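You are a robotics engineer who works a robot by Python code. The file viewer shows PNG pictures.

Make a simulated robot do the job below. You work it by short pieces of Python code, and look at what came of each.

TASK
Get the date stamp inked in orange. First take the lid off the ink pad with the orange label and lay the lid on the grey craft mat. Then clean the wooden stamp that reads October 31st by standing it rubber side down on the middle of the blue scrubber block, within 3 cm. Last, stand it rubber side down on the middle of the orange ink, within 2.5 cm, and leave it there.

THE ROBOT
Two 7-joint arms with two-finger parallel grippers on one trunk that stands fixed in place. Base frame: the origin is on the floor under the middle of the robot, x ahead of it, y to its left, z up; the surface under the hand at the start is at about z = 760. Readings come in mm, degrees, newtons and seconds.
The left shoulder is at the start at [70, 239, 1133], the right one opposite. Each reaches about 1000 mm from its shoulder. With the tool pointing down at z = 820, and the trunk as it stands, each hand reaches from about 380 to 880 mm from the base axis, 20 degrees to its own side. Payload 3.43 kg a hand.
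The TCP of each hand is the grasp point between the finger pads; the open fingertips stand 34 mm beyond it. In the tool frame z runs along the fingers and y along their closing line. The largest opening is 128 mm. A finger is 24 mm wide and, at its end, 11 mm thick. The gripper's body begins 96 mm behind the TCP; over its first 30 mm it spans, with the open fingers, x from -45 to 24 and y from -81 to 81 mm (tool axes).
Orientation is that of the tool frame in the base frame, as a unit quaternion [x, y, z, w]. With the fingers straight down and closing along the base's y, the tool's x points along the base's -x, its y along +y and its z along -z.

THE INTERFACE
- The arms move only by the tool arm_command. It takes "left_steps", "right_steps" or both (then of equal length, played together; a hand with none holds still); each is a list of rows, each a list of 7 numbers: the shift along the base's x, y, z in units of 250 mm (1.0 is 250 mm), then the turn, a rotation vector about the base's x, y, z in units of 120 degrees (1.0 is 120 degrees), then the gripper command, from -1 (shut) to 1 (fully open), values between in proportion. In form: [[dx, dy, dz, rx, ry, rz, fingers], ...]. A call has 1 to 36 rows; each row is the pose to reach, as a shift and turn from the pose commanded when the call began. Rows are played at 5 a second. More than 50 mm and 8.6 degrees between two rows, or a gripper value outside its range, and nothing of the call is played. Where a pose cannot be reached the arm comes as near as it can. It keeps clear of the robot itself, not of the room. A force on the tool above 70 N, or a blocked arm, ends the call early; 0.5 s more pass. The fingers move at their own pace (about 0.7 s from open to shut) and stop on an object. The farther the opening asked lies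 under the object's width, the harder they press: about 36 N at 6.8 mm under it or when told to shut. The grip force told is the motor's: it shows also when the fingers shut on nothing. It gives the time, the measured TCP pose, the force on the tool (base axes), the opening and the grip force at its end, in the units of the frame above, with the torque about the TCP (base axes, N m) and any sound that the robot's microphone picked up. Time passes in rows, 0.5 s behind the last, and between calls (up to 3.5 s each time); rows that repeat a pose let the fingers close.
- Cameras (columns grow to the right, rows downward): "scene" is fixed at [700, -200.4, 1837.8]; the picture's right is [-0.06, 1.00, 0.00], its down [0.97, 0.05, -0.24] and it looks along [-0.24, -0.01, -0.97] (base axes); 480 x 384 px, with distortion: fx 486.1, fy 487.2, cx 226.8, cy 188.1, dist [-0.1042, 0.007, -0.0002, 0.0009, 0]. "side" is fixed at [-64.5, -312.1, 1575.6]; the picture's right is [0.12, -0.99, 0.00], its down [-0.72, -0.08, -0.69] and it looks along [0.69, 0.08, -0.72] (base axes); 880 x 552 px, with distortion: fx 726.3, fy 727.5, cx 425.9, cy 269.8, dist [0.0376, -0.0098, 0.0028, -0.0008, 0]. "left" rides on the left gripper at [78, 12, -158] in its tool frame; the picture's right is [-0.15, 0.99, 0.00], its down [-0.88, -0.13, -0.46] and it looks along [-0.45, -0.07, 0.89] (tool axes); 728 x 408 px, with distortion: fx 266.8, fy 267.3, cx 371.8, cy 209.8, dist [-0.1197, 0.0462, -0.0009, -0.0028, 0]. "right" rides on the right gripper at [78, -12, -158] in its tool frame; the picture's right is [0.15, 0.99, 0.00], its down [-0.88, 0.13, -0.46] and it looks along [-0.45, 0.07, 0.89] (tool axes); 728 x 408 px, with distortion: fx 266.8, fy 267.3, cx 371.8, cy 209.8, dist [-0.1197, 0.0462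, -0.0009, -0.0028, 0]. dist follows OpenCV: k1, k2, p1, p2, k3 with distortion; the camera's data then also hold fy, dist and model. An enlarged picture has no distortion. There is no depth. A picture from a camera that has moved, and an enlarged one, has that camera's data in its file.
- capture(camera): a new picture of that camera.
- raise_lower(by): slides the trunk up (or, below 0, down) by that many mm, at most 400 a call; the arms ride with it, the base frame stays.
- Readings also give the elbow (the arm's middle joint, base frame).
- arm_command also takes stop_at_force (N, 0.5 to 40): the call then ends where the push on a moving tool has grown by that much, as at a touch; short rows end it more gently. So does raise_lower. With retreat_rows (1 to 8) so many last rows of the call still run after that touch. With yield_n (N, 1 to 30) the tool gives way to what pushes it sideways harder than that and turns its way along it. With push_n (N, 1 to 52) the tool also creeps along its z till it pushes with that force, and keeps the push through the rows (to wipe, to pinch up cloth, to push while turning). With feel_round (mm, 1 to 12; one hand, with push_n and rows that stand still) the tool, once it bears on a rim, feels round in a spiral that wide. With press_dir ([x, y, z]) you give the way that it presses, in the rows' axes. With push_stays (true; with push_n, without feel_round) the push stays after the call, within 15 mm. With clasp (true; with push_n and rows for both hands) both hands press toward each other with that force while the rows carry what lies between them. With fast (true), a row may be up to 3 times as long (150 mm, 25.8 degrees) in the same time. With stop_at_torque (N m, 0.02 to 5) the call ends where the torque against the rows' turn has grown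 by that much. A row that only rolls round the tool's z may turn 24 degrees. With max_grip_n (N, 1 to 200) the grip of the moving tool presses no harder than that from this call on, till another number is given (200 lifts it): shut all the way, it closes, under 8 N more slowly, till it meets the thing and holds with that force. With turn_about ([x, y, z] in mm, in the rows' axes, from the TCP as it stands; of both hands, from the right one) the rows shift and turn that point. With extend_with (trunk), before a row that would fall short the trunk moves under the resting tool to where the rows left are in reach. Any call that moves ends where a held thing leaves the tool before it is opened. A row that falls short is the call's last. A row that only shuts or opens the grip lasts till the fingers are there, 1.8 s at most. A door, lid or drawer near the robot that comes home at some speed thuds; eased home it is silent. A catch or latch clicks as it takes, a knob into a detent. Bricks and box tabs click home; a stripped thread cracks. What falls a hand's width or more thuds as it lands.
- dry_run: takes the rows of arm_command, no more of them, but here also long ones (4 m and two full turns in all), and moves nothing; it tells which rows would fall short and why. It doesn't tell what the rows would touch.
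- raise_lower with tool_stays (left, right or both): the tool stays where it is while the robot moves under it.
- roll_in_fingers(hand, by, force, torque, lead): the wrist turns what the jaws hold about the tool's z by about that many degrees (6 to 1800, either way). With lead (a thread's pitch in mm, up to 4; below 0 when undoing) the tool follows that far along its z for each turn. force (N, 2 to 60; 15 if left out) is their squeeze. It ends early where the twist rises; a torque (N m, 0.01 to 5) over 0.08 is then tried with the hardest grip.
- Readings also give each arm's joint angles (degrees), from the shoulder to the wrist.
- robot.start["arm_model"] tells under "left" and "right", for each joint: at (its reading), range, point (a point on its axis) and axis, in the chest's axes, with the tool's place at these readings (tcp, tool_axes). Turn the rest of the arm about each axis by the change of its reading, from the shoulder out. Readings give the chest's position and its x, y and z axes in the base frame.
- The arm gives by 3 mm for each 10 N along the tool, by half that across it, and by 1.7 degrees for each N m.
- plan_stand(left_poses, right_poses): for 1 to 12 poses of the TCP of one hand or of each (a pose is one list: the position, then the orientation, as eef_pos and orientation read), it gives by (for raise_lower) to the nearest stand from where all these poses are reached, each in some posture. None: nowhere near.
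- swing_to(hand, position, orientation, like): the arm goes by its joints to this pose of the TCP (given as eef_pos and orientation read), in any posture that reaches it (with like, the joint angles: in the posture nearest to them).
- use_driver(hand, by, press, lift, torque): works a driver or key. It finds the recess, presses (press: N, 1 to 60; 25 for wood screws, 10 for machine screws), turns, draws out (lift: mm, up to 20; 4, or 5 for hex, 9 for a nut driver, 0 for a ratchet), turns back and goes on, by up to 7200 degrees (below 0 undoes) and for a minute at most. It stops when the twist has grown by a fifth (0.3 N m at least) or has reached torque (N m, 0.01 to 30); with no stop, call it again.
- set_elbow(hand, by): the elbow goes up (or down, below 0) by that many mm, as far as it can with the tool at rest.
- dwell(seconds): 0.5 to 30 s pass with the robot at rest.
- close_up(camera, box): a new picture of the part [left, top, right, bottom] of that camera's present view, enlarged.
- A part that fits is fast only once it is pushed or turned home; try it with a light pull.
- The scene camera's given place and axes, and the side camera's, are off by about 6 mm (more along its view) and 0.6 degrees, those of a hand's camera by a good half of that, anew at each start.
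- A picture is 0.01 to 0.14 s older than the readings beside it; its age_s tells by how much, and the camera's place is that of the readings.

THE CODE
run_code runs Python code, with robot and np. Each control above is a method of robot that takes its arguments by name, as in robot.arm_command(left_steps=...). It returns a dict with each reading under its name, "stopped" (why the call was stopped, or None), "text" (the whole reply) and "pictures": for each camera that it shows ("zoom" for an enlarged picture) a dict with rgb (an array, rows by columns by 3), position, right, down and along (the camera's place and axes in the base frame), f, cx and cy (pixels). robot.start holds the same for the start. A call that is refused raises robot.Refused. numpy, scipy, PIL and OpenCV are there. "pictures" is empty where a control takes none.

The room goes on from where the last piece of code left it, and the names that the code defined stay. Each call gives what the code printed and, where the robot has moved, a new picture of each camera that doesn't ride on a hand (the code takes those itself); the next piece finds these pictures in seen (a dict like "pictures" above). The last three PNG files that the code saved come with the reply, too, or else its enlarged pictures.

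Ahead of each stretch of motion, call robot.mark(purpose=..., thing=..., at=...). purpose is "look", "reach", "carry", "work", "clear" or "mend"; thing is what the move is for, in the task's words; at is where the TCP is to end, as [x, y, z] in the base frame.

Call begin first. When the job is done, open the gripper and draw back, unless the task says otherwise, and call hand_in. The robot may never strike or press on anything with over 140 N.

Request:
begin()

```text
The code runs in /workdir/runs/start0.
time_s: 0.0
left_eef_pos: [657.9, -103.9, 1152.8]
left_orientation: [-0.001, 1.0, 0.001, -0.001]
left_ft_force: [-0.4, -0.1, 0.0]
left_torque: [-0.04, -0.01, -0.02]
left_finger_gap: 128.1
left_grasp_force: 0.1
left_joint angles: [104.2, -8.4, -66.1, 49.3, 86.7, -115.4, 59.9]
left_elbow: [471.0, 146.4, 1248.2]
right_eef_pos: [492.4, -546.8, 974.2]
right_orientation: [0.0, 1.0, 0.0, -0.001]
right_ft_force: [0.4, -0.3, 0.1]
right_torque: [0.01, -0.01, 0.01]
right_finger_gap: 128.0
right_grasp_force: 0.1
right_joint angles: [53.2, 73.4, -30.7, 104.9, 85.8, -115.2, 25.2]
right_elbow: [199.2, -643.8, 1070.8]
trunk travel left (down, up): [-613.0, 327.0]
chest position: [4.7, -3.1, 1132.5]
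chest axes: [[1.0, 0.0, -0.0039], [0.0, 1.0, 0.0026], [0.0039, -0.0026, 1.0]]
at 0 s; pictures: scene, side
```

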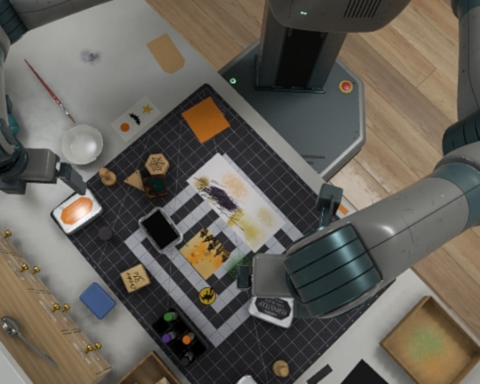

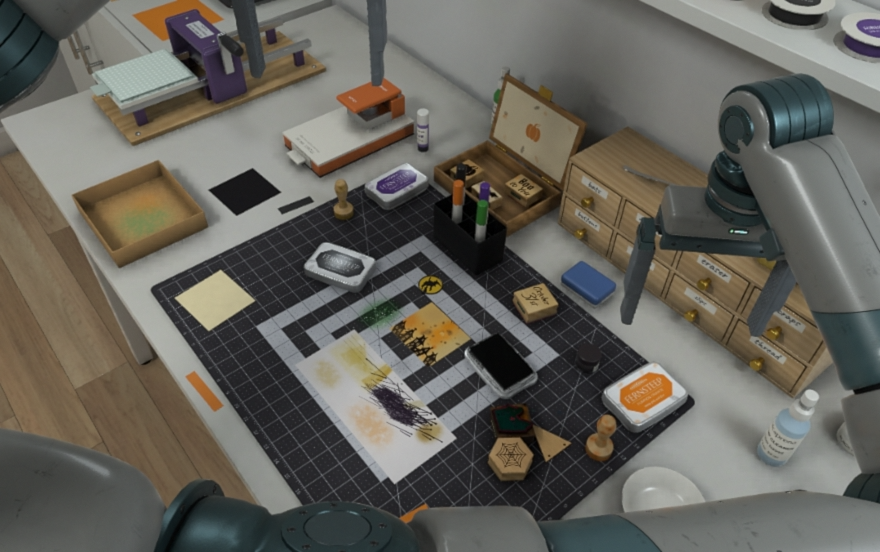

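```python
from PIL import Image
import cv2
print(robot.start.keys())
print(robot.start['text'])
print(robot.start['arm_model'])
for k,p in robot.start['pictures'].items():
    print(k,{a:b for a,b in p.items() if a!='rgb'})
def save(p,name):
    Image.fromarray(np.asarray(p['rgb']).astype(np.uint8)).save(name)
z1=robot.close_up(camera='side',box=[480,230,720,450])['pictures']['zoom']; save(z1,'z1.png')
z2=robot.close_up(camera='scene',box=[30,170,190,330])['pictures']['zoom']; save(z2,'z2.png')
z3=robot.close_up(camera='side',box=[490,260,630,340])['pictures']['zoom']; save(z3,'z3.png')
for z in (z1,z2,z3): print(z['rgb'].shape,{a:b for a,b in z.items() if a!='rgb'})
```

```text
dict_keys(['stopped', 'text', 'time_s', 'left_eef_pos', 'left_orientation', 'left_ft_force', 'left_torque', 'left_finger_gap', 'left_grasp_force', 'left_joint angles', 'left_elbow', 'right_eef_pos', 'right_orientation', 'right_ft_force', 'right_torque', 'right_finger_gap', 'right_grasp_force', 'right_joint angles', 'right_elbow', 'trunk travel left (down, up)', 'chest position', 'chest axes', 'pictures', 'arm_model'])
time_s: 0.0
left_eef_pos: [657.9, -103.9, 1152.8]
left_orientation: [-0.001, 1.0, 0.001, -0.001]
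left_ft_force: [-0.4, -0.1, 0.0]
left_torque: [-0.04, -0.01, -0.02]
left_finger_gap: 128.1
left_grasp_force: 0.1
left_joint angles: [104.2, -8.4, -66.1, 49.3, 86.7, -115.4, 59.9]
left_elbow: [471.0, 146.4, 1248.2]
right_eef_pos: [492.4, -546.8, 974.2]
right_orientation: [0.0, 1.0, 0.0, -0.001]
right_ft_force: [0.4, -0.3, 0.1]
right_torque: [0.01, -0.01, 0.01]
right_finger_gap: 128.0
right_grasp_force: 0.1
right_joint angles: [53.2, 73.4, -30.7, 104.9, 85.8, -115.2, 25.2]
right_elbow: [199.2, -643.8, 1070.8]
trunk travel left (down, up): [-613.0, 327.0]
chest position: [4.7, -3.1, 1132.5]
chest axes: [[1.0, 0.0, -0.0039], [0.0, 1.0, 0.0026], [0.0039, -0.0026, 1.0]]
{'left': {'at': [104.21, -8.42, -66.11, 49.27, 86.66, -115.39, 59.95], 'range': [[-66.0, 170.0], [-23.0, 147.0], [-147.0, 147.0], [2.0, 144.0], [-164.0, 164.0], [-115.0, 115.0], [-172.0, 172.0]], 'point': [[65.5, 166.2, 0.2], [65.5, 242.3, 0.0], [188.7, 223.6, 31.7], [468.4, 150.4, 117.6], [545.5, 82.1, 162.8], [648.6, -96.4, 262.3], [649.0, -96.7, 207.3]], 'axis': [[0.0, -1.0, 0.0026], [-0.2492, 0.0025, 0.9684], [-0.958, 0.1458, -0.2469], [0.1705, -0.4029, -0.8992], [-0.4504, 0.7798, -0.4348], [-0.865, -0.5018, -0.004], [-0.0068, 0.0038, 1.0]], 'slides': [False, False, False, False, False, False, False], 'tcp': [650.2, -97.3, 26.3], 'tool_axes': [[-1.0, -0.0011, -0.0068], [-0.0011, 1.0, -0.0038], [0.0068, -0.0038, -1.0]]}, 'right': {'at': [53.19, 73.44, -30.65, 104.94, 85.8, -115.17, 25.24], 'range': [[-66.0, 170.0], [-23.0, 147.0], [-147.0, 147.0], [2.0, 144.0], [-164.0, 164.0], [-115.0, 115.0], [-172.0, 172.0]], 'point': [[65.5, -160.4, 1.0], [65.5, -236.5, 1.2], [94.9, -359.8, -20.3], [193.1, -642.6, -57.4], [295.8, -629.7, -13.2], [482.5, -540.8, 85.0], [482.8, -541.1, 30.0]], 'axis': [[0.0, -1.0, 0.0026],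 [-0.596, -0.0021, -0.803], [0.2288, -0.959, -0.1674], [-0.3583, -0.2428, 0.9015], [0.8156, 0.3885, 0.4288], [0.4269, -0.9043, 0.0073], [0.0066, -0.0049, -1.0]], 'slides': [False, False, False, False, False, False, False], 'tcp': [484.0, -542.0, -151.0], 'tool_axes': [[-1.0, -0.0006, -0.0066], [-0.0005, 1.0, -0.0049], [0.0066, -0.0049, -1.0]]}}
scene {'position': array([ 700. , -200.4, 1837.8]), 'right': array([-0.0564,  0.9984,  0.    ]), 'down': array([ 0.9695,  0.0548, -0.2389]), 'along': array([-0.2385, -0.0135, -0.971 ]), 'f': 486.1, 'cx': 226.8, 'cy': 188.1, 'fy': 487.2, 'dist': array([-0.1042,  0.007 , -0.0002,  0.0009,  0.    ]), 'model': 'radial', 'age_s': 0.047}
right {'position': array([ 413.6, -559.5, 1131.8]), 'right': array([-0.1469,  0.9891,  0.    ]), 'down': array([0.8811, 0.1307, 0.4545]), 'along': array([ 0.4496,  0.0668, -0.8908]), 'f': 266.8, 'cx': 371.8, 'cy': 209.8, 'fy': 267.3, 'dist': array([-0.1197,  0.0462, -0.0009, -0.0028,  0.    ]), 'model': 'radial', 'age_s': 0.035}
left {'position': array([ 581.7,  -91. , 1312.2]), 'right': array([0.1443, 0.9895, 0.0017]), 'down': array([ 0.8808, -0.1292,  0.4554]), 'along': array([ 0.4509, -0.0642, -0.8903]), 'f': 266.8, 'cx': 371.8, 'cy': 209.8, 'fy': 267.3, 'dist': array([-0.1197,  0.0462, -0.0009, -0.0028,  0.    ]), 'model': 'radial', 'age_s': 0.045}
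side {'position': array([ -64.5, -312.1, 1575.6]), 'right': array([ 0.1175, -0.9931,  0.    ]), 'down': array([-0.7177, -0.0849, -0.6912]), 'along': array([ 0.6864,  0.0812, -0.7227]), 'f': 726.3, 'cx': 425.9, 'cy': 269.8, 'fy': 727.5, 'dist': array([ 0.0376, -0.0098,  0.0028, -0.0008,  0.    ]), 'model': 'radial', 'age_s': 0.035}
(548, 880, 3) {'position': array([ -64.5, -312.1, 1575.6]), 'right': array([ 0.1175, -0.9931,  0.    ]), 'down': array([-0.7177, -0.0849, -0.6912]), 'along': array([ 0.6864,  0.0812, -0.7227]), 'f': 1819.0, 'cx': 5.8, 'cy': 99.9, 'age_s': 0.035}
(384, 480, 3) {'position': array([ 700. , -200.4, 1837.8]), 'right': array([-0.0564,  0.9984,  0.    ]), 'down': array([ 0.9695,  0.0548, -0.2389]), 'along': array([-0.2385, -0.0135, -0.971 ]), 'f': 1138.0, 'cx': 520.1, 'cy': 43.0, 'age_s': 0.047}
(548, 880, 3) {'position': array([ -64.5, -312.1, 1575.6]), 'right': array([ 0.1175, -0.9931,  0.    ]), 'down': array([-0.7177, -0.0849, -0.6912]), 'along': array([ 0.6864,  0.0812, -0.7227]), 'f': 4576.6, 'cx': -403.4, 'cy': 85.0, 'age_s': 0.035}
at 0 s; pictures: z1.png, z2.png, z3.png
```

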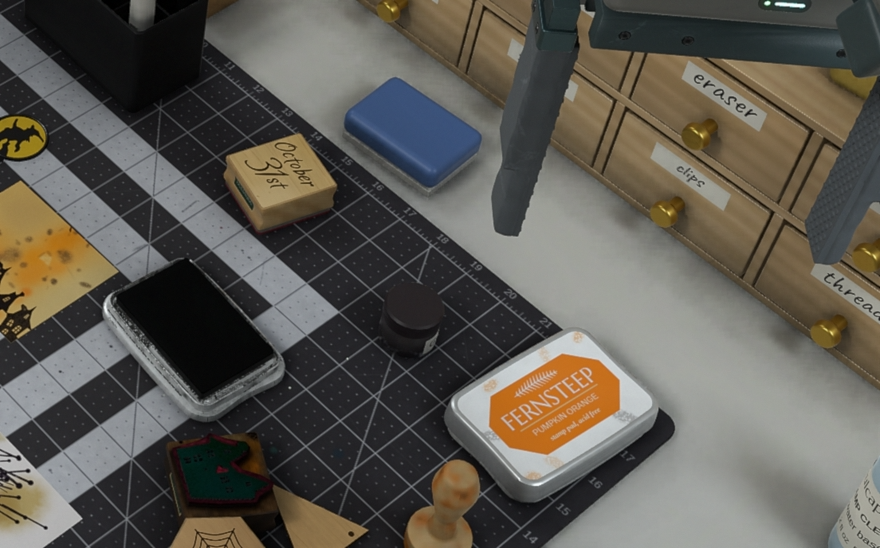

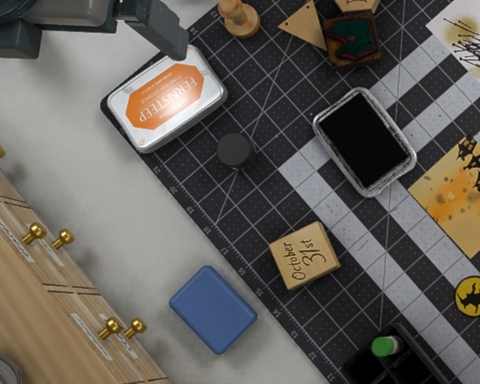

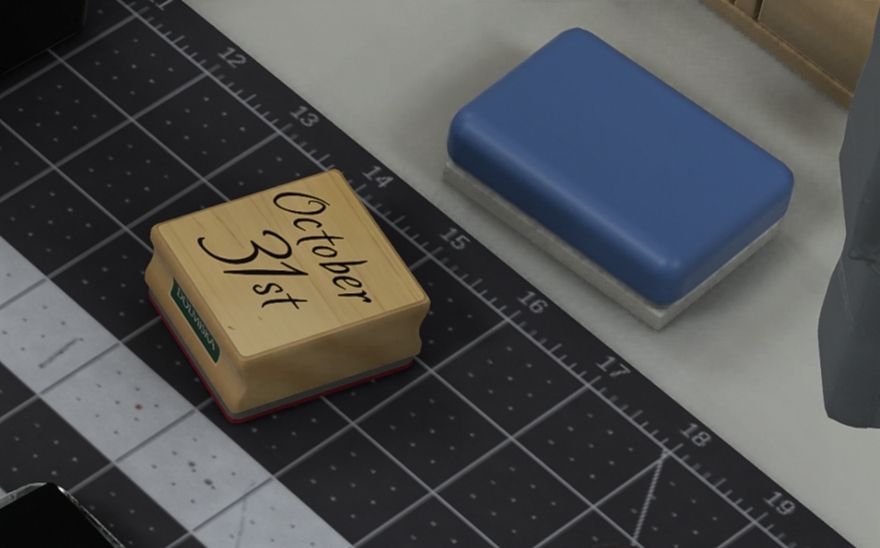

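```python
zp=robot.close_up(camera='side',box=[580,350,710,440])['pictures']['zoom']; save(zp,'zp.png')
r0=robot.capture(camera='right')['pictures']['right']; save(r0,'r0.png')
l0=robot.capture(camera='left')['pictures']['left']; save(l0,'l0.png')
```

```text
at 0 s; pictures: zp.png, r0.png, l0.png
```

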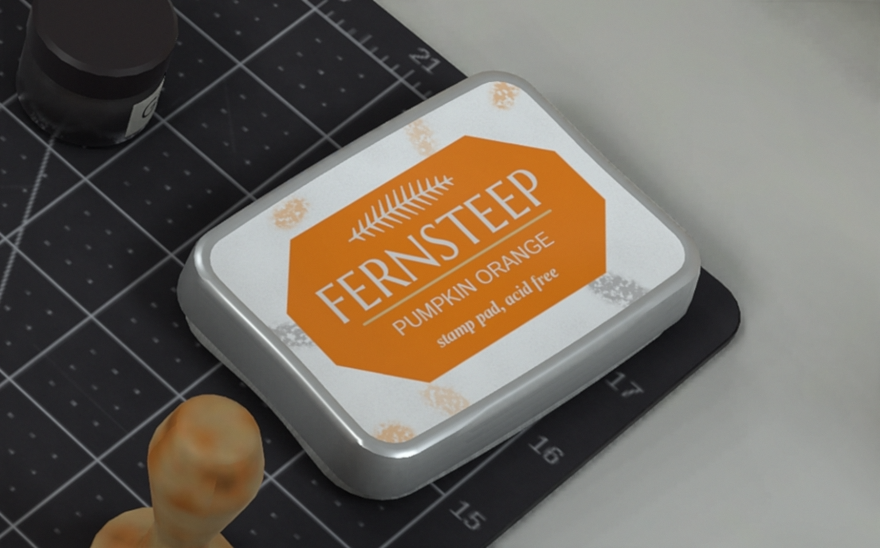

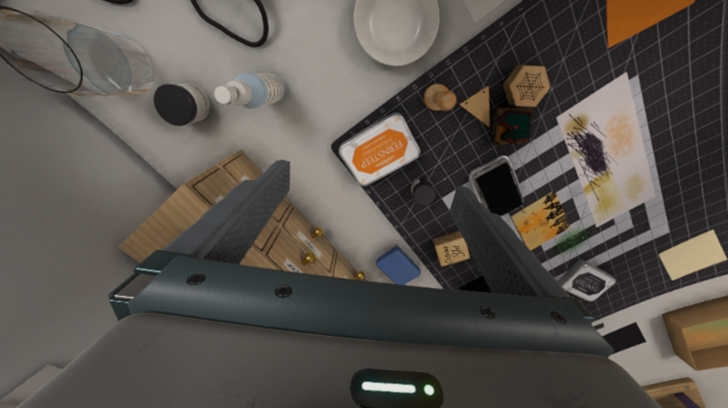

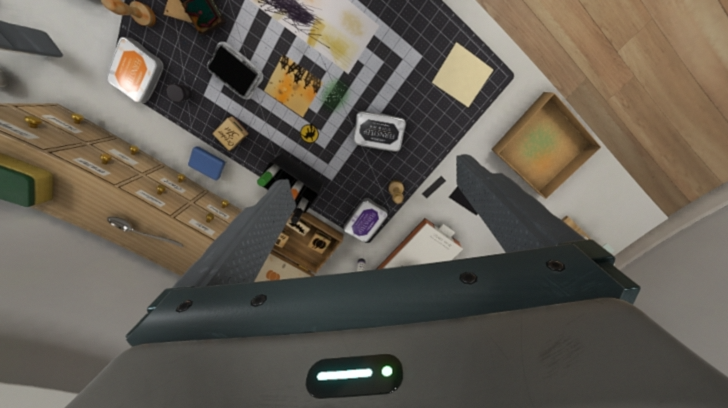

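```python
def zoom(cam,box,name=None):
    z=robot.close_up(camera=cam,box=box)['pictures']['zoom']
    if name: save(z,name)
    return z
zpr=zoom('right',[320,100,450,200],'zpr.png')
zps=zoom('scene',[40,180,120,244],'zps.png')
zpl=zoom('left',[80,30,200,110],'zpl.png')
for z in (zp,zpr,zps,zpl): print(z['rgb'].shape,{a:b for a,b in z.items() if a!='rgb'})
```

```text
(548, 880, 3) {'position': array([ -64.5, -312.1, 1575.6]), 'right': array([ 0.1175, -0.9931,  0.    ]), 'down': array([-0.7177, -0.0849, -0.6912]), 'along': array([ 0.6864,  0.0812, -0.7227]), 'f': 4438.6, 'cx': -892.3, 'cy': -484.3, 'age_s': 0.035}
(409, 728, 3) {'position': array([ 413.6, -559.5, 1131.8]), 'right': array([-0.1469,  0.9891,  0.    ]), 'down': array([0.8811, 0.1307, 0.4545]), 'along': array([ 0.4496,  0.0668, -0.8908]), 'f': 1057.4, 'cx': 308.4, 'cy': 447.5, 'age_s': 0.035}
(384, 480, 3) {'position': array([ 700. , -200.4, 1837.8]), 'right': array([-0.0564,  0.9984,  0.    ]), 'down': array([ 0.9695,  0.0548, -0.2389]), 'along': array([-0.2385, -0.0135, -0.971 ]), 'f': 2815.9, 'cx': 1102.3, 'cy': 51.0, 'age_s': 0.047}
(409, 728, 3) {'position': array([ 581.7,  -91. , 1312.2]), 'right': array([0.1443, 0.9895, 0.0017]), 'down': array([ 0.8808, -0.1292,  0.4554]), 'along': array([ 0.4509, -0.0642, -0.8903]), 'f': 1241.0, 'cx': 1509.3, 'cy': 896.6, 'age_s': 0.045}
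at 0 s; pictures: zpr.png, zps.png, zpl.png
```

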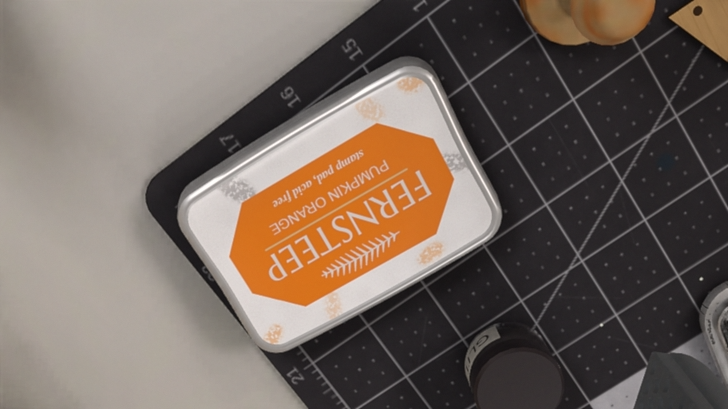

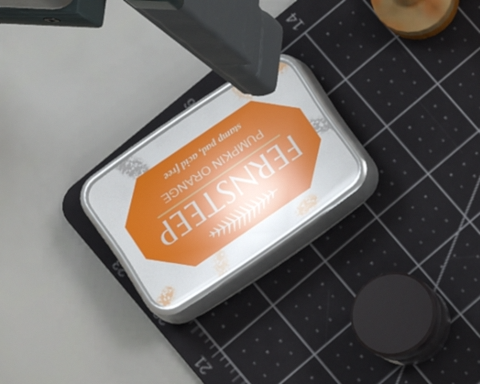

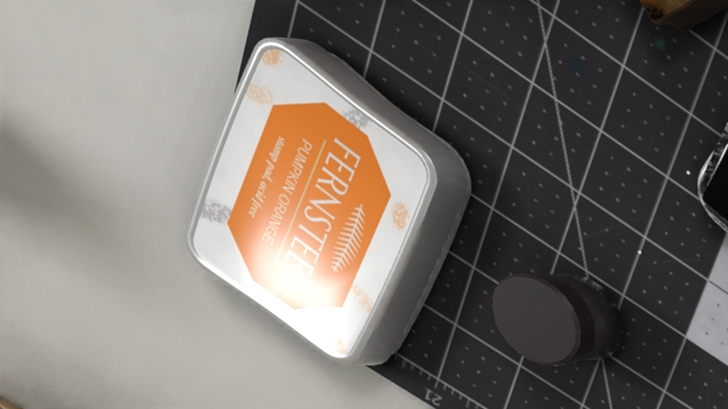

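```python
np.set_printoptions(precision=1,suppress=True)
def ray(p,uv):
    u,v=uv
    if 'dist' in p and p.get('dist') is not None:
        K=np.array([[p['f'],0,p['cx']],[0,p.get('fy',p['f']),p['cy']],[0,0,1]])
        x,y=cv2.undistortPointsIter(np.array([[[u,v]]],float),K,np.array(p['dist']),None,None,(3,100,1e-9))[0,0]
    else:
        x=(u-p['cx'])/p['f']; y=(v-p['cy'])/p['f']
    d=np.array(p['along'])+x*np.array(p['right'])+y*np.array(p['down'])
    return np.array(p['position'],float),d/np.linalg.norm(d)
def onz(p,uv,z):
    o,d=ray(p,uv); return o+d*(z-o[2])/d[2]
def tri(obs):
    A=np.zeros((3,3));b=np.zeros(3);R=[]
    for p,uv in obs:
        o,d=ray(p,uv); M=np.eye(3)-np.outer(d,d); A+=M; b+=M@o; R.append((o,M))
    X=np.linalg.solve(A,b)
    return X,[M@(o-X) for o,M in R]
def proj(p,X):
    d=np.array(X,float)-p['position']
    c=np.array([d@p['right'],d@p['down'],d@p['along']])
    if 'dist' in p and p.get('dist') is not None:
        K=np.array([[p['f'],0,p['cx']],[0,p.get('fy',p['f']),p['cy']],[0,0,1]])
        return cv2.projectPoints(c.reshape(1,1,3),np.zeros(3),np.zeros(3),K,np.array(p['dist']))[0][0,0]
    return np.array([p['cx']+p['f']*c[0]/c[2],p['cy']+p['f']*c[1]/c[2]])
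S=[(290,240),(466,135),(556,151),(606,201),(606,272),(430,382),(336,364),(286,313)]
Rr=[(437,227),(305,306),(249,293),(229,257),(243,201),(376,123),(432,139),(454,176)]
Sc=[(311,191),(192,267),(145,260),(125,230),(134,180),(250,101),(300,108),(321,141)]
L=[(392,198),(342,308),(293,311),(254,280),(228,221),(274,104),(325,102),(365,135)]
P=[]
for i in range(8):
    X,res=tri([(zp,S[i]),(zpr,Rr[i]),(zps,Sc[i]),(zpl,L[i])]); P.append(X)
    print(X,np.array(res).round(1).tolist())
P=np.array(P);print(P.mean(0))
for z in (778,782,786):
  for n,p,U in (('side',zp,S),('right',zpr,Rr),('scene',zps,Sc),('left',zpl,L)):
    Q=np.array([onz(p,u,z) for u in U]); d=(Q[1]-Q[0])+(Q[4]-Q[5])+(Q[2]-Q[7])+(Q[3]-Q[6])
    print(z,n,Q.mean(0),np.degrees(np.arctan2(d[1],d[0])).round(1),np.linalg.norm(Q[2]-Q[7]).round(1))
```

```text
[ 505.7 -504.3  779.4] [[1.9, 4.4, 0.3], [-3.3, 2.1, -0.5], [6.7, -9.3, 1.6], [-5.3, 2.9, -1.4]]
[ 538.3 -544.7  779.6] [[1.8, 4.7, 0.0], [-1.6, 2.3, -0.5], [6.0, -10.0, 2.5], [-6.1, 3.1, -2.1]]
[ 536.7 -564.1  779. ] [[1.9, 4.7, 0.0], [-1.6, 1.7, -0.5], [5.9, -9.1, 2.3], [-6.3, 2.7, -1.8]]
[ 524.9 -573.1  778.6] [[1.8, 4.2, -0.0], [-1.5, 2.3, -0.6], [6.5, -9.4, 2.4], [-6.8, 2.9, -1.8]]
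[ 505.3 -570.8  779.5] [[2.1, 4.4, 0.1], [-2.0, 2.6, -0.6], [6.9, -10.5, 2.6], [-6.9, 3.5, -2.0]]
[ 472.9 -530.8  780.6] [[1.6, 4.3, -0.1], [-1.4, 1.9, -0.1], [6.2, -10.1, 2.0], [-6.3, 3.9, -1.8]]
[ 474.9 -511.6  781. ] [[1.4, 4.4, -0.1], [-1.2, 1.6, 0.0], [5.8, -9.7, 1.8], [-6.1, 3.8, -1.7]]
[ 486.5 -502.2  781. ] [[1.5, 4.6, -0.1], [-2.1, 1.7, -0.1], [6.6, -9.6, 1.5], [-6.0, 3.2, -1.3]]
[ 505.6 -537.7  779.8]
778 side [ 508.7 -533.7  778. ] -51.1 78.8
778 right [ 504.1 -535.5  778. ] -50.9 80.2
778 scene [ 511.3 -548.7  778. ] -50.8 78.9
778 left [ 499.4 -534.5  778. ] -50.6 78.6
782 side [ 505.8 -532.6  782. ] -51.1 78.4
782 right [ 503.1 -535.8  782. ] -50.9 79.3
782 scene [ 512.  -547.4  782. ] -50.8 78.6
782 left [ 500.  -531.2  782. ] -50.6 78.0
786 side [ 502.9 -531.5  786. ] -51.1 78.0
786 right [ 502.1 -536.1  786. ] -50.9 78.3
786 scene [ 512.7 -546.1  786. ] -50.8 78.3
786 left [ 500.6 -527.9  786. ] -50.6 77.4
at 0 s; pictures: none, as the robot has not moved
```

```python
zb=zoom('side',[450,320,560,405],'zb.png')
zb2=zoom('side',[290,235,390,300],'zb2.png')
zb3=zoom('left',[195,35,280,105],'zb3.png')
```

```text
at 0 s; pictures: zb.png, zb2.png, zb3.png
```

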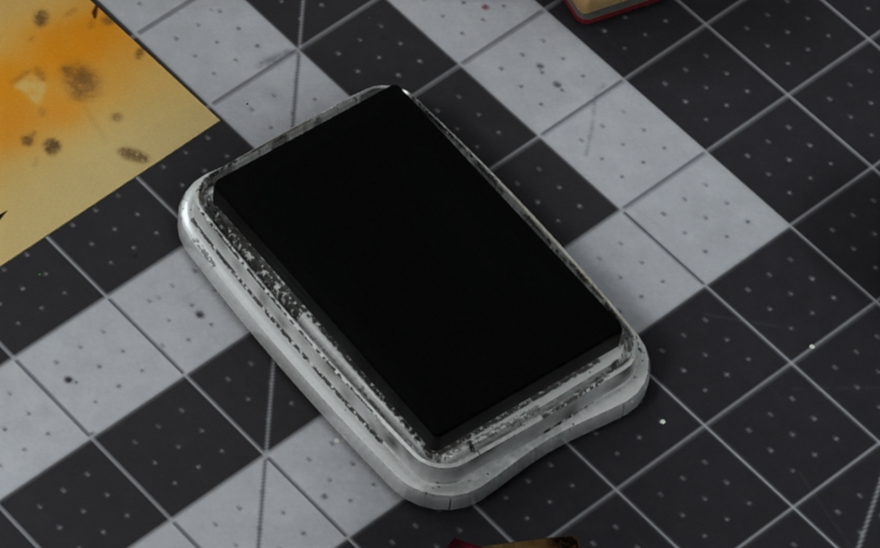

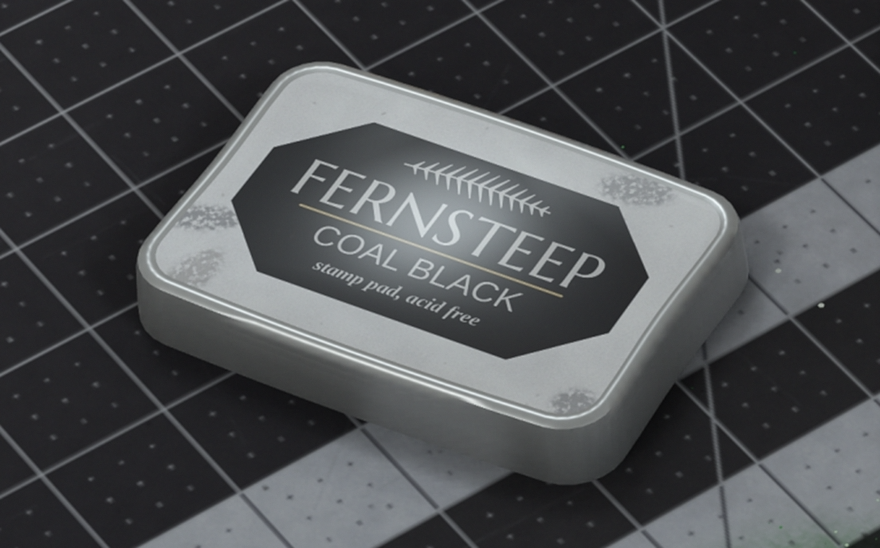

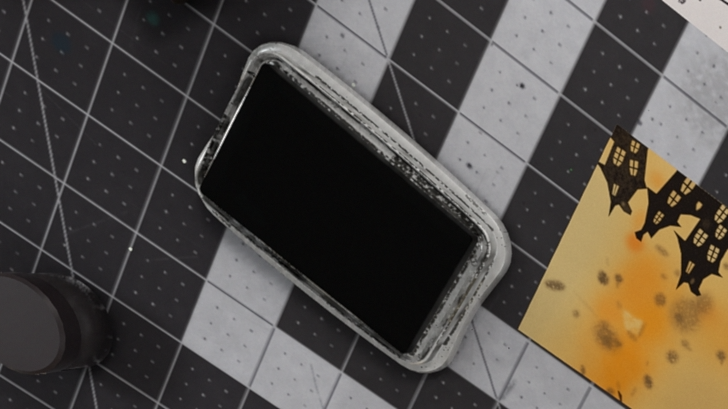

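```python
def projN(p,X):
    d=X.reshape(-1,3)-np.array(p['position'])
    c=np.stack([d@p['right'],d@p['down'],d@p['along']],1)
    x=c[:,0]/c[:,2];y=c[:,1]/c[:,2]
    if p.get('dist') is not None:
        k1,k2,p1,p2,k3=p['dist'];r2=x*x+y*y;s=1+k1*r2+k2*r2**2+k3*r2**3
        x,y=x*s+2*p1*x*y+p2*(r2+2*x*x), y*s+p1*(r2+2*y*y)+2*p2*x*y
    return np.stack([p['cx']+p['f']*x,p['cy']+p.get('fy',p['f'])*y],1).reshape(X.shape[:-1]+(2,))
def ortho(p,z,x0,x1,y0,y1,s=1.0,grid=50):
    xs=np.arange(x0,x1,1/s);ys=np.arange(y0,y1,1/s)
    X=np.stack(list(np.meshgrid(xs,ys,indexing='ij'))+[np.full((len(xs),len(ys)),z)],-1)
    uv=projN(p,X).astype(np.float32)
    im=cv2.remap(np.ascontiguousarray(p['rgb']).astype(np.uint8),uv[...,0],uv[...,1],cv2.INTER_CUBIC)
    if grid:
        for x in range(int(np.ceil(x0/grid))*grid,int(x1),grid):
            r=int((x-x0)*s); cv2.line(im,(0,r),(12,r),(0,255,0),1); cv2.putText(im,str(x),(12,r+4),0,0.4,(0,255,0),1)
            for y in range(int(np.ceil(y0/grid))*grid,int(y1),grid):
                cv2.drawMarker(im,(int((y-y0)*s),r),(0,255,0),0,6,1)
        for y in range(int(np.ceil(y0/grid))*grid,int(y1),grid):
            c=int((y-y0)*s); cv2.putText(im,str(y),(c-16,12),0,0.4,(0,255,0),1)
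    return im
sp=robot.start['pictures']
zs_all=zoom('side',[140,160,720,552])
zsc_all=zoom('scene',[30,70,330,384])
zr_all=zoom('right',[300,0,728,300])
Image.fromarray(ortho(zs_all,762,150,900,-700,200,1.1)).save('o1.png')
Image.fromarray(ortho(zsc_all,762,150,900,-700,200,1.1)).save('o2.png')
Image.fromarray(ortho(sp['right'],762,150,900,-700,200,1.1)).save('o3.png')
```

```text
at 0 s; pictures: o1.png, o2.png, o3.png
```

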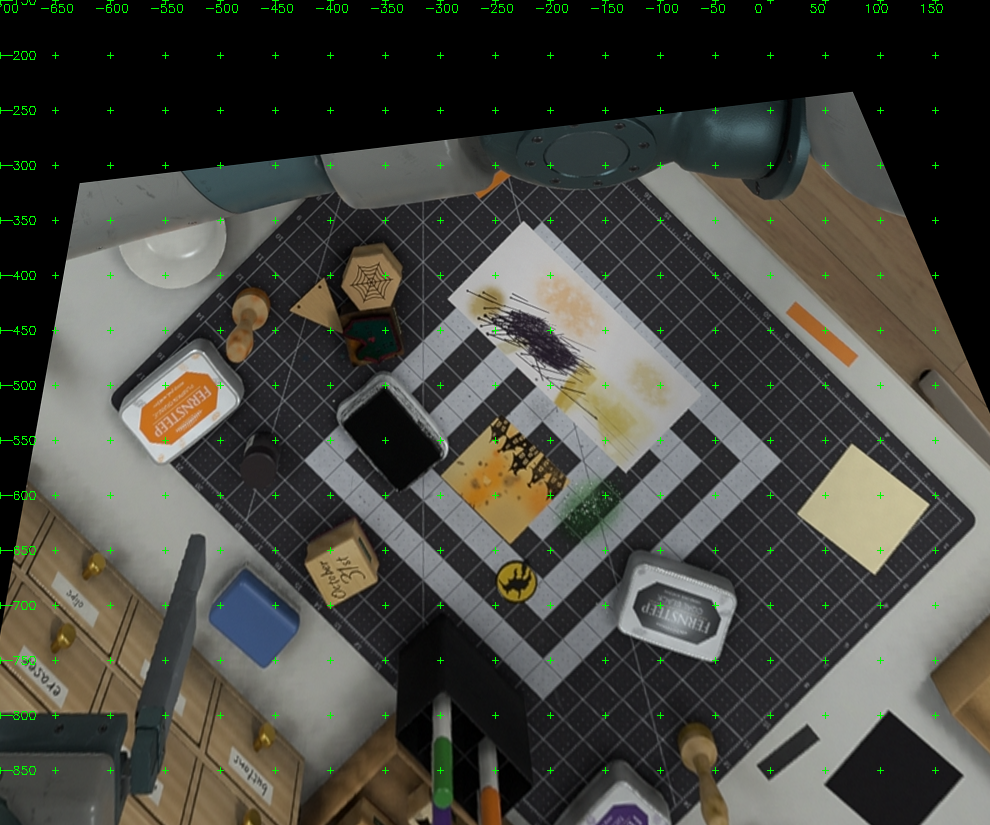

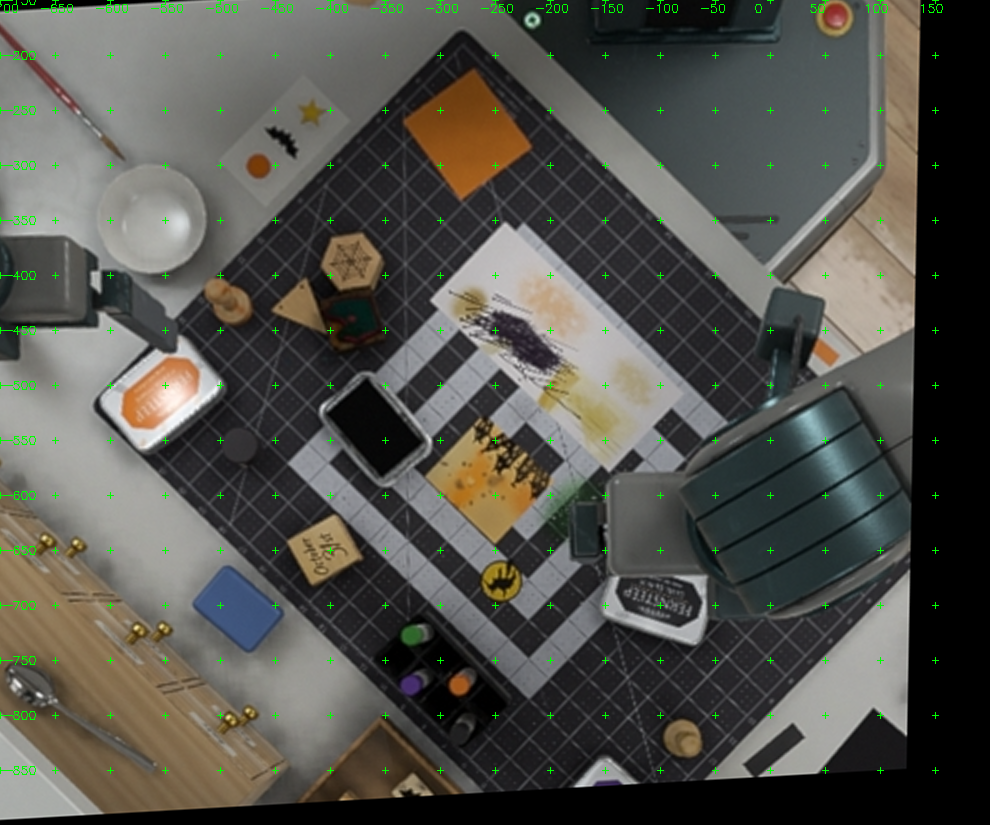

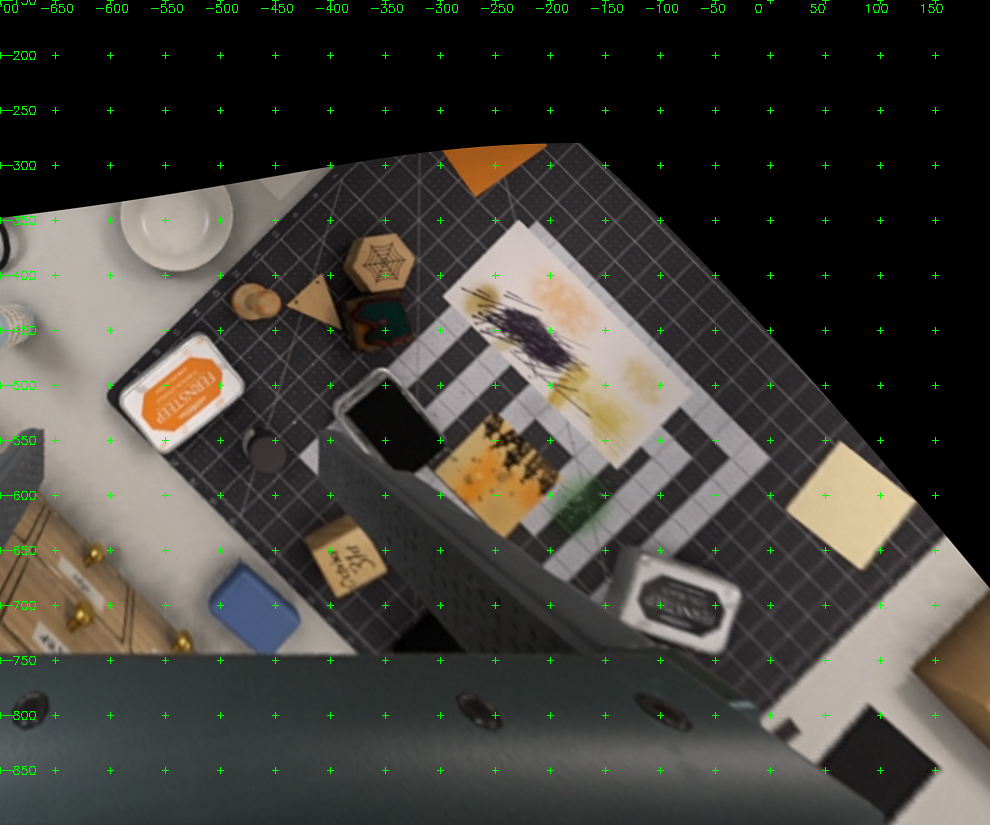

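```python
za=zoom('scene',[110,80,240,200])
Image.fromarray(ortho(za,762,200,470,-480,-150,2.5)).save('o1.png')
zl2=zoom('left',[290,10,520,230])
Image.fromarray(ortho(zl2,762,450,850,-250,220,1.8)).save('o2.png')
zr2=zoom('right',[440,0,680,130])
Image.fromarray(ortho(zr2,762,200,470,-480,-150,2.5)).save('o3.png')
```

```text
at 0 s; pictures: o1.png, o2.png, o3.png
```

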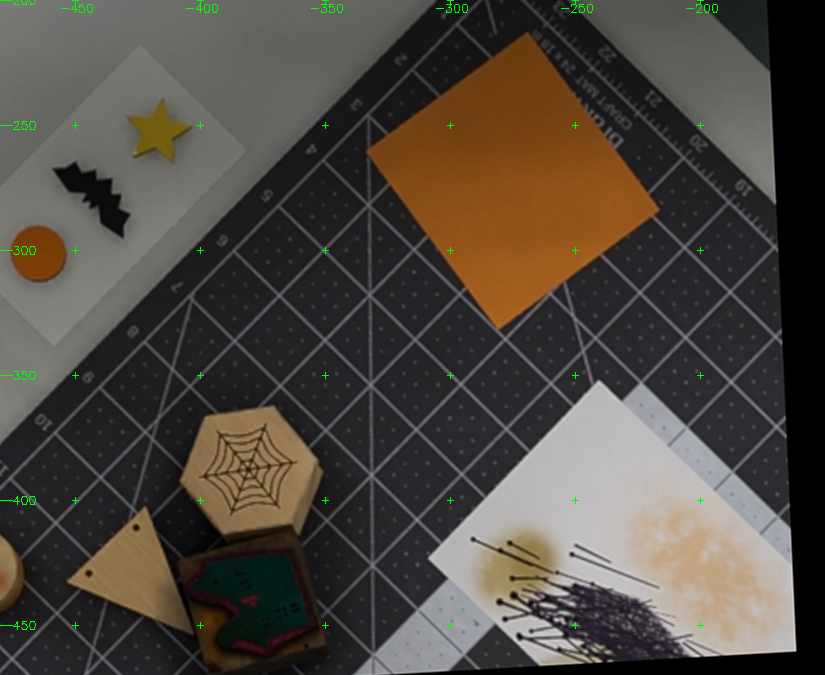

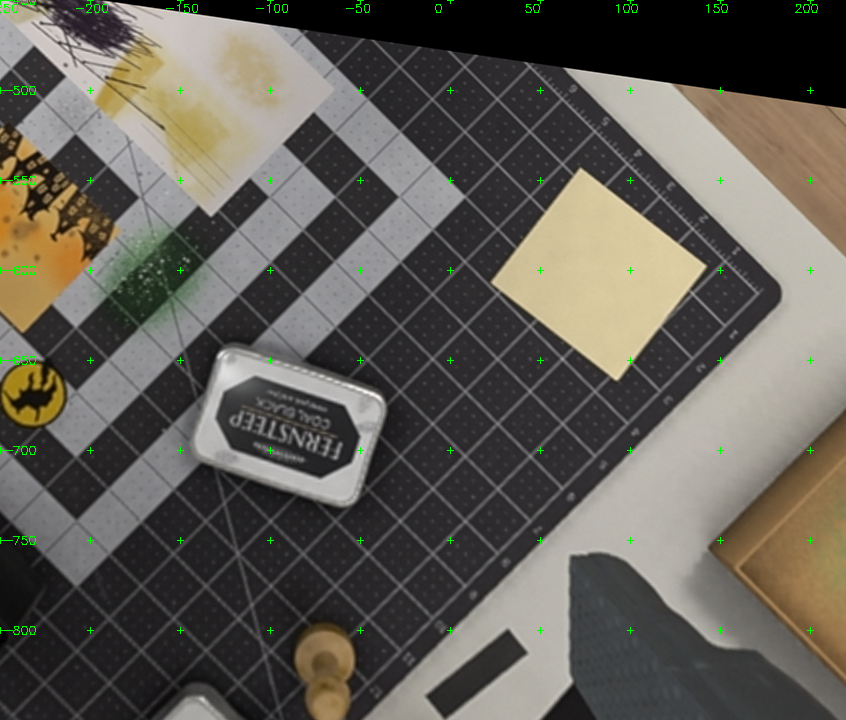

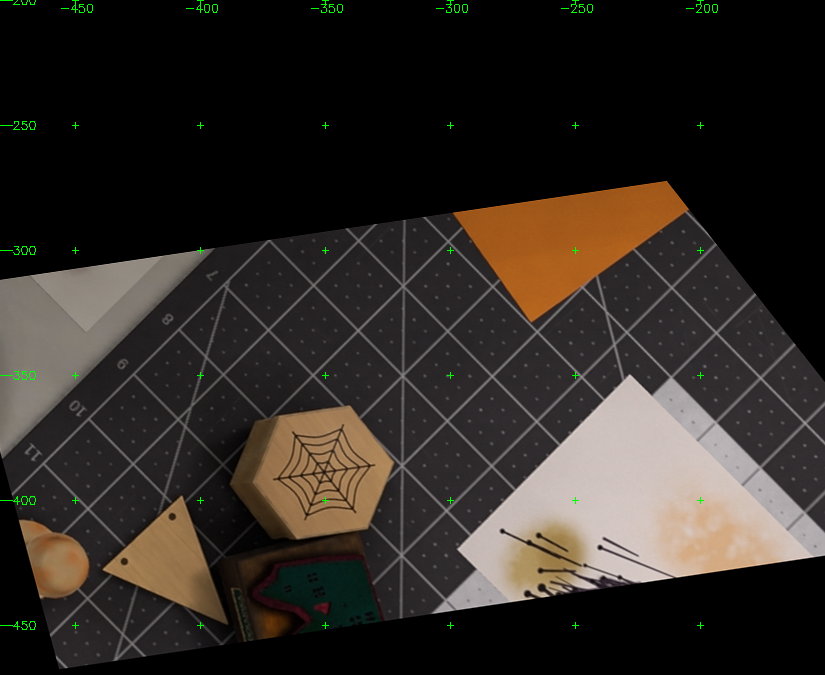

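```python
from scipy.spatial.transform import Rotation as Rot
from scipy.optimize import least_squares
def adj(p,d):
    q=dict(p); Rm=Rot.from_rotvec(np.radians(d[3:6])).as_matrix()
    M=np.stack([p['right'],p['down'],p['along']],1); U,_,Vt=np.linalg.svd(M); M=Rm@U@Vt
    q['position']=np.array(p['position'])+d[:3]; q['right'],q['down'],q['along']=M[:,0],M[:,1],M[:,2]
    return q
def matpt(m,ij):
    ij=np.asarray(ij,float); a=np.radians(m[3]); g=m[4]
    u=np.array([np.cos(a),np.sin(a),0]); v=np.array([-np.sin(a),np.cos(a),0])
    return np.array(m[:3])+g*(ij[...,0:1]*u+ij[...,1:2]*v)
def nodes(p,m,search=7,thr=0.7):
    s=4; half=7; n=int((half+search)*s); t=np.arange(-n,n+1)/s/m[4]
    G=np.stack(np.meshgrid(t,t,indexing='ij'),-1)
    tt=np.arange(-half*s,half*s+1)/s; pr=np.exp(-tt**2/(2*0.7**2)); T=np.maximum(pr[:,None],pr[None,:]).astype(np.float32)
    gray=cv2.cvtColor(np.ascontiguousarray(p['rgb']).astype(np.uint8),cv2.COLOR_RGB2GRAY).astype(np.float32); H,W=gray.shape
    out=[]
    for i in range(-3,15):
        for j in range(-3,21):
            for (a,b) in [(j,i)]:
                uv=projN(p,matpt(m,G+np.array([a,b]))).astype(np.float32)
                if uv.min()<0 or uv[...,0].max()>W-1 or uv[...,1].max()>H-1: continue
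                pa=cv2.remap(gray,uv[...,0],uv[...,1],cv2.INTER_LINEAR)
                c=cv2.matchTemplate(pa,T,cv2.TM_CCOEFF_NORMED); k=np.unravel_index(c.argmax(),c.shape)
                if c[k]<thr or min(k)==0 or max(k)==c.shape[0]-1: continue
                sub=lambda l,o,r:0.5*(l-r)/(l-2*o+r)
                off=np.array([k[0]+sub(c[k[0]-1,k[1]],c[k],c[k[0]+1,k[1]]),k[1]+sub(c[k[0],k[1]-1],c[k],c[k[0],k[1]+1])])/s-search
                out.append(((a,b),projN(p,matpt(m,np.array([a,b])+off/m[4])[None])[0],off))
    return out
def fitcam(pics,m,d0):
    d=np.array(d0,float)
    for it,(rad,search) in enumerate(((5,8),(10,6),(30,5),(30,3))):
        ob=[(p,[o for o in nodes(adj(p,d),m,search) if np.hypot(*o[0])<=rad]) for p in pics]
        ob=[(p,o) for p,o in ob if o]
        def f(d):
            r=[((projN(adj(p,d),matpt(m,[x[0] for x in o]))-np.array([x[1] for x in o]))/p['f']*2000).ravel() for p,o in ob]
            return np.concatenate(r+[d[:3]/10,d[3:]/1.0])
        r=least_squares(f,d,loss='soft_l1'); d=r.x
    return d,ob,np.median(np.abs(r.fun))
m0=[565,-425,762,45,25.4]
views={'side':[zoom('side',b) for b in ([480,280,700,480],[280,380,600,552],[150,200,420,400])],
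       'scene':[zoom('scene',b) for b in ([40,160,190,300],[110,80,260,200],[150,270,330,384],[230,130,360,240])],
       'right':[zoom('right',b) for b in ([320,90,480,250],[420,10,600,160],[560,20,720,200])],
       'left':[zoom('left',b) for b in ([100,10,280,160],[250,90,440,230],[360,0,520,130])]}
D={};OB={}
for k,d0 in (('side',[0,0,0,0,0,0]),('scene',[-5,13,0,0,0,0]),('right',[0]*6),('left',[7,3,0,0,0,0])):
    D[k],OB[k],e=fitcam(views[k],m0,d0)
    print(k,np.round(D[k],2).tolist(),[len(o) for p,o in OB[k]],round(e,2))
```

```text
side [1.49, 3.1, -1.85, -0.24, 0.13, -0.11] [27, 33, 70] 0.04
scene [-2.7, 1.52, -3.39, 0.48, 0.08, -0.62] [35, 21, 42, 21] 0.09
right [-0.06, 1.07, -0.38, 0.17, -0.11, 0.31] [26, 15, 40] 0.15
left [3.81, 1.04, -1.84, -0.28, -0.17, -0.12] [30, 70, 27] 0.17
at 0 s; pictures: 030_zoom.png, 031_zoom.png, 032_zoom.png
```

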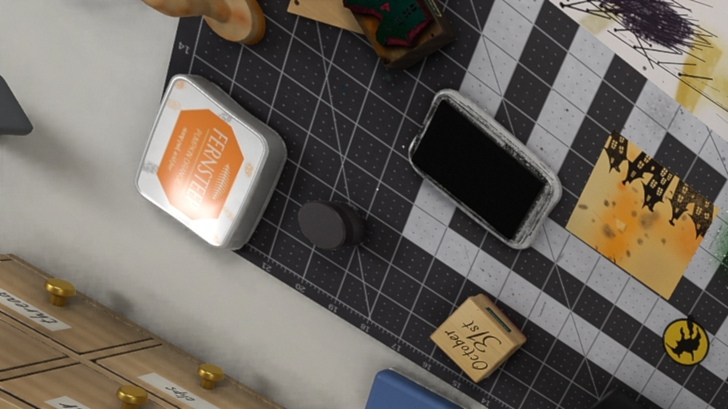

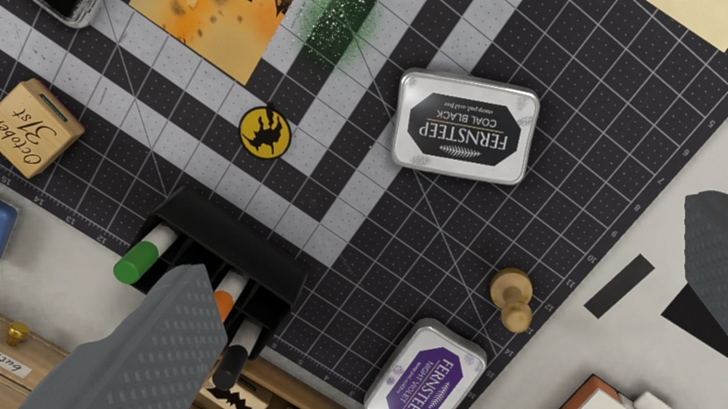

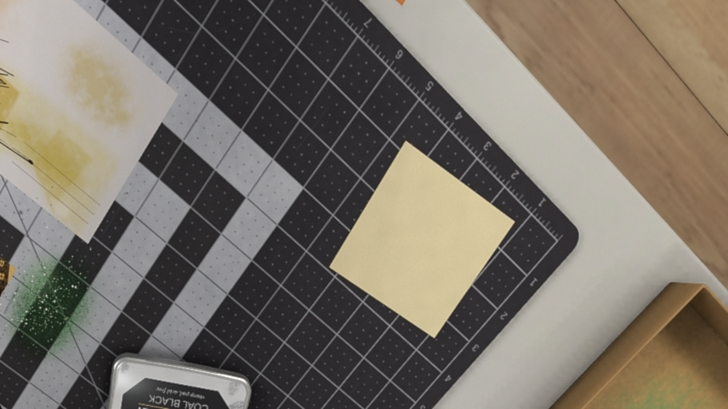

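```python
A=lambda p,k:adj(p,D[k])
P=[]
for i in range(8):
    X,res=tri([(A(zp,'side'),S[i]),(A(zpr,'right'),Rr[i]),(A(zps,'scene'),Sc[i]),(A(zpl,'left'),L[i])]); P.append(X)
    print(X,np.abs(res).max().round(2))
P=np.array(P);d=(P[1]-P[0])+(P[4]-P[5])+(P[2]-P[7])+(P[3]-P[6]);print(P.mean(0),np.degrees(np.arctan2(d[1],d[0])))
zs_sc=zoom('scene',[72,255,160,325],'a1.png')
zs_l=zoom('left',[175,108,275,185],'a2.png')
zs_r=zoom('right',[368,222,488,290],'a3.png')
```

```text
[ 504.6 -500.3  779.9] 2.02
[ 536.8 -540.4  781. ] 0.64
[ 535.  -559.5  780.6] 0.4
[ 523.4 -568.5  780.2] 0.63
[ 503.9 -566.4  780.8] 0.91
[ 471.8 -526.7  781. ] 0.34
[ 473.9 -507.6  781.2] 0.27
[ 485.5 -498.3  781.2] 0.91
[ 504.4 -533.5  780.7] -51.02132524225388
at 0 s; pictures: a1.png, a2.png, a3.png
```

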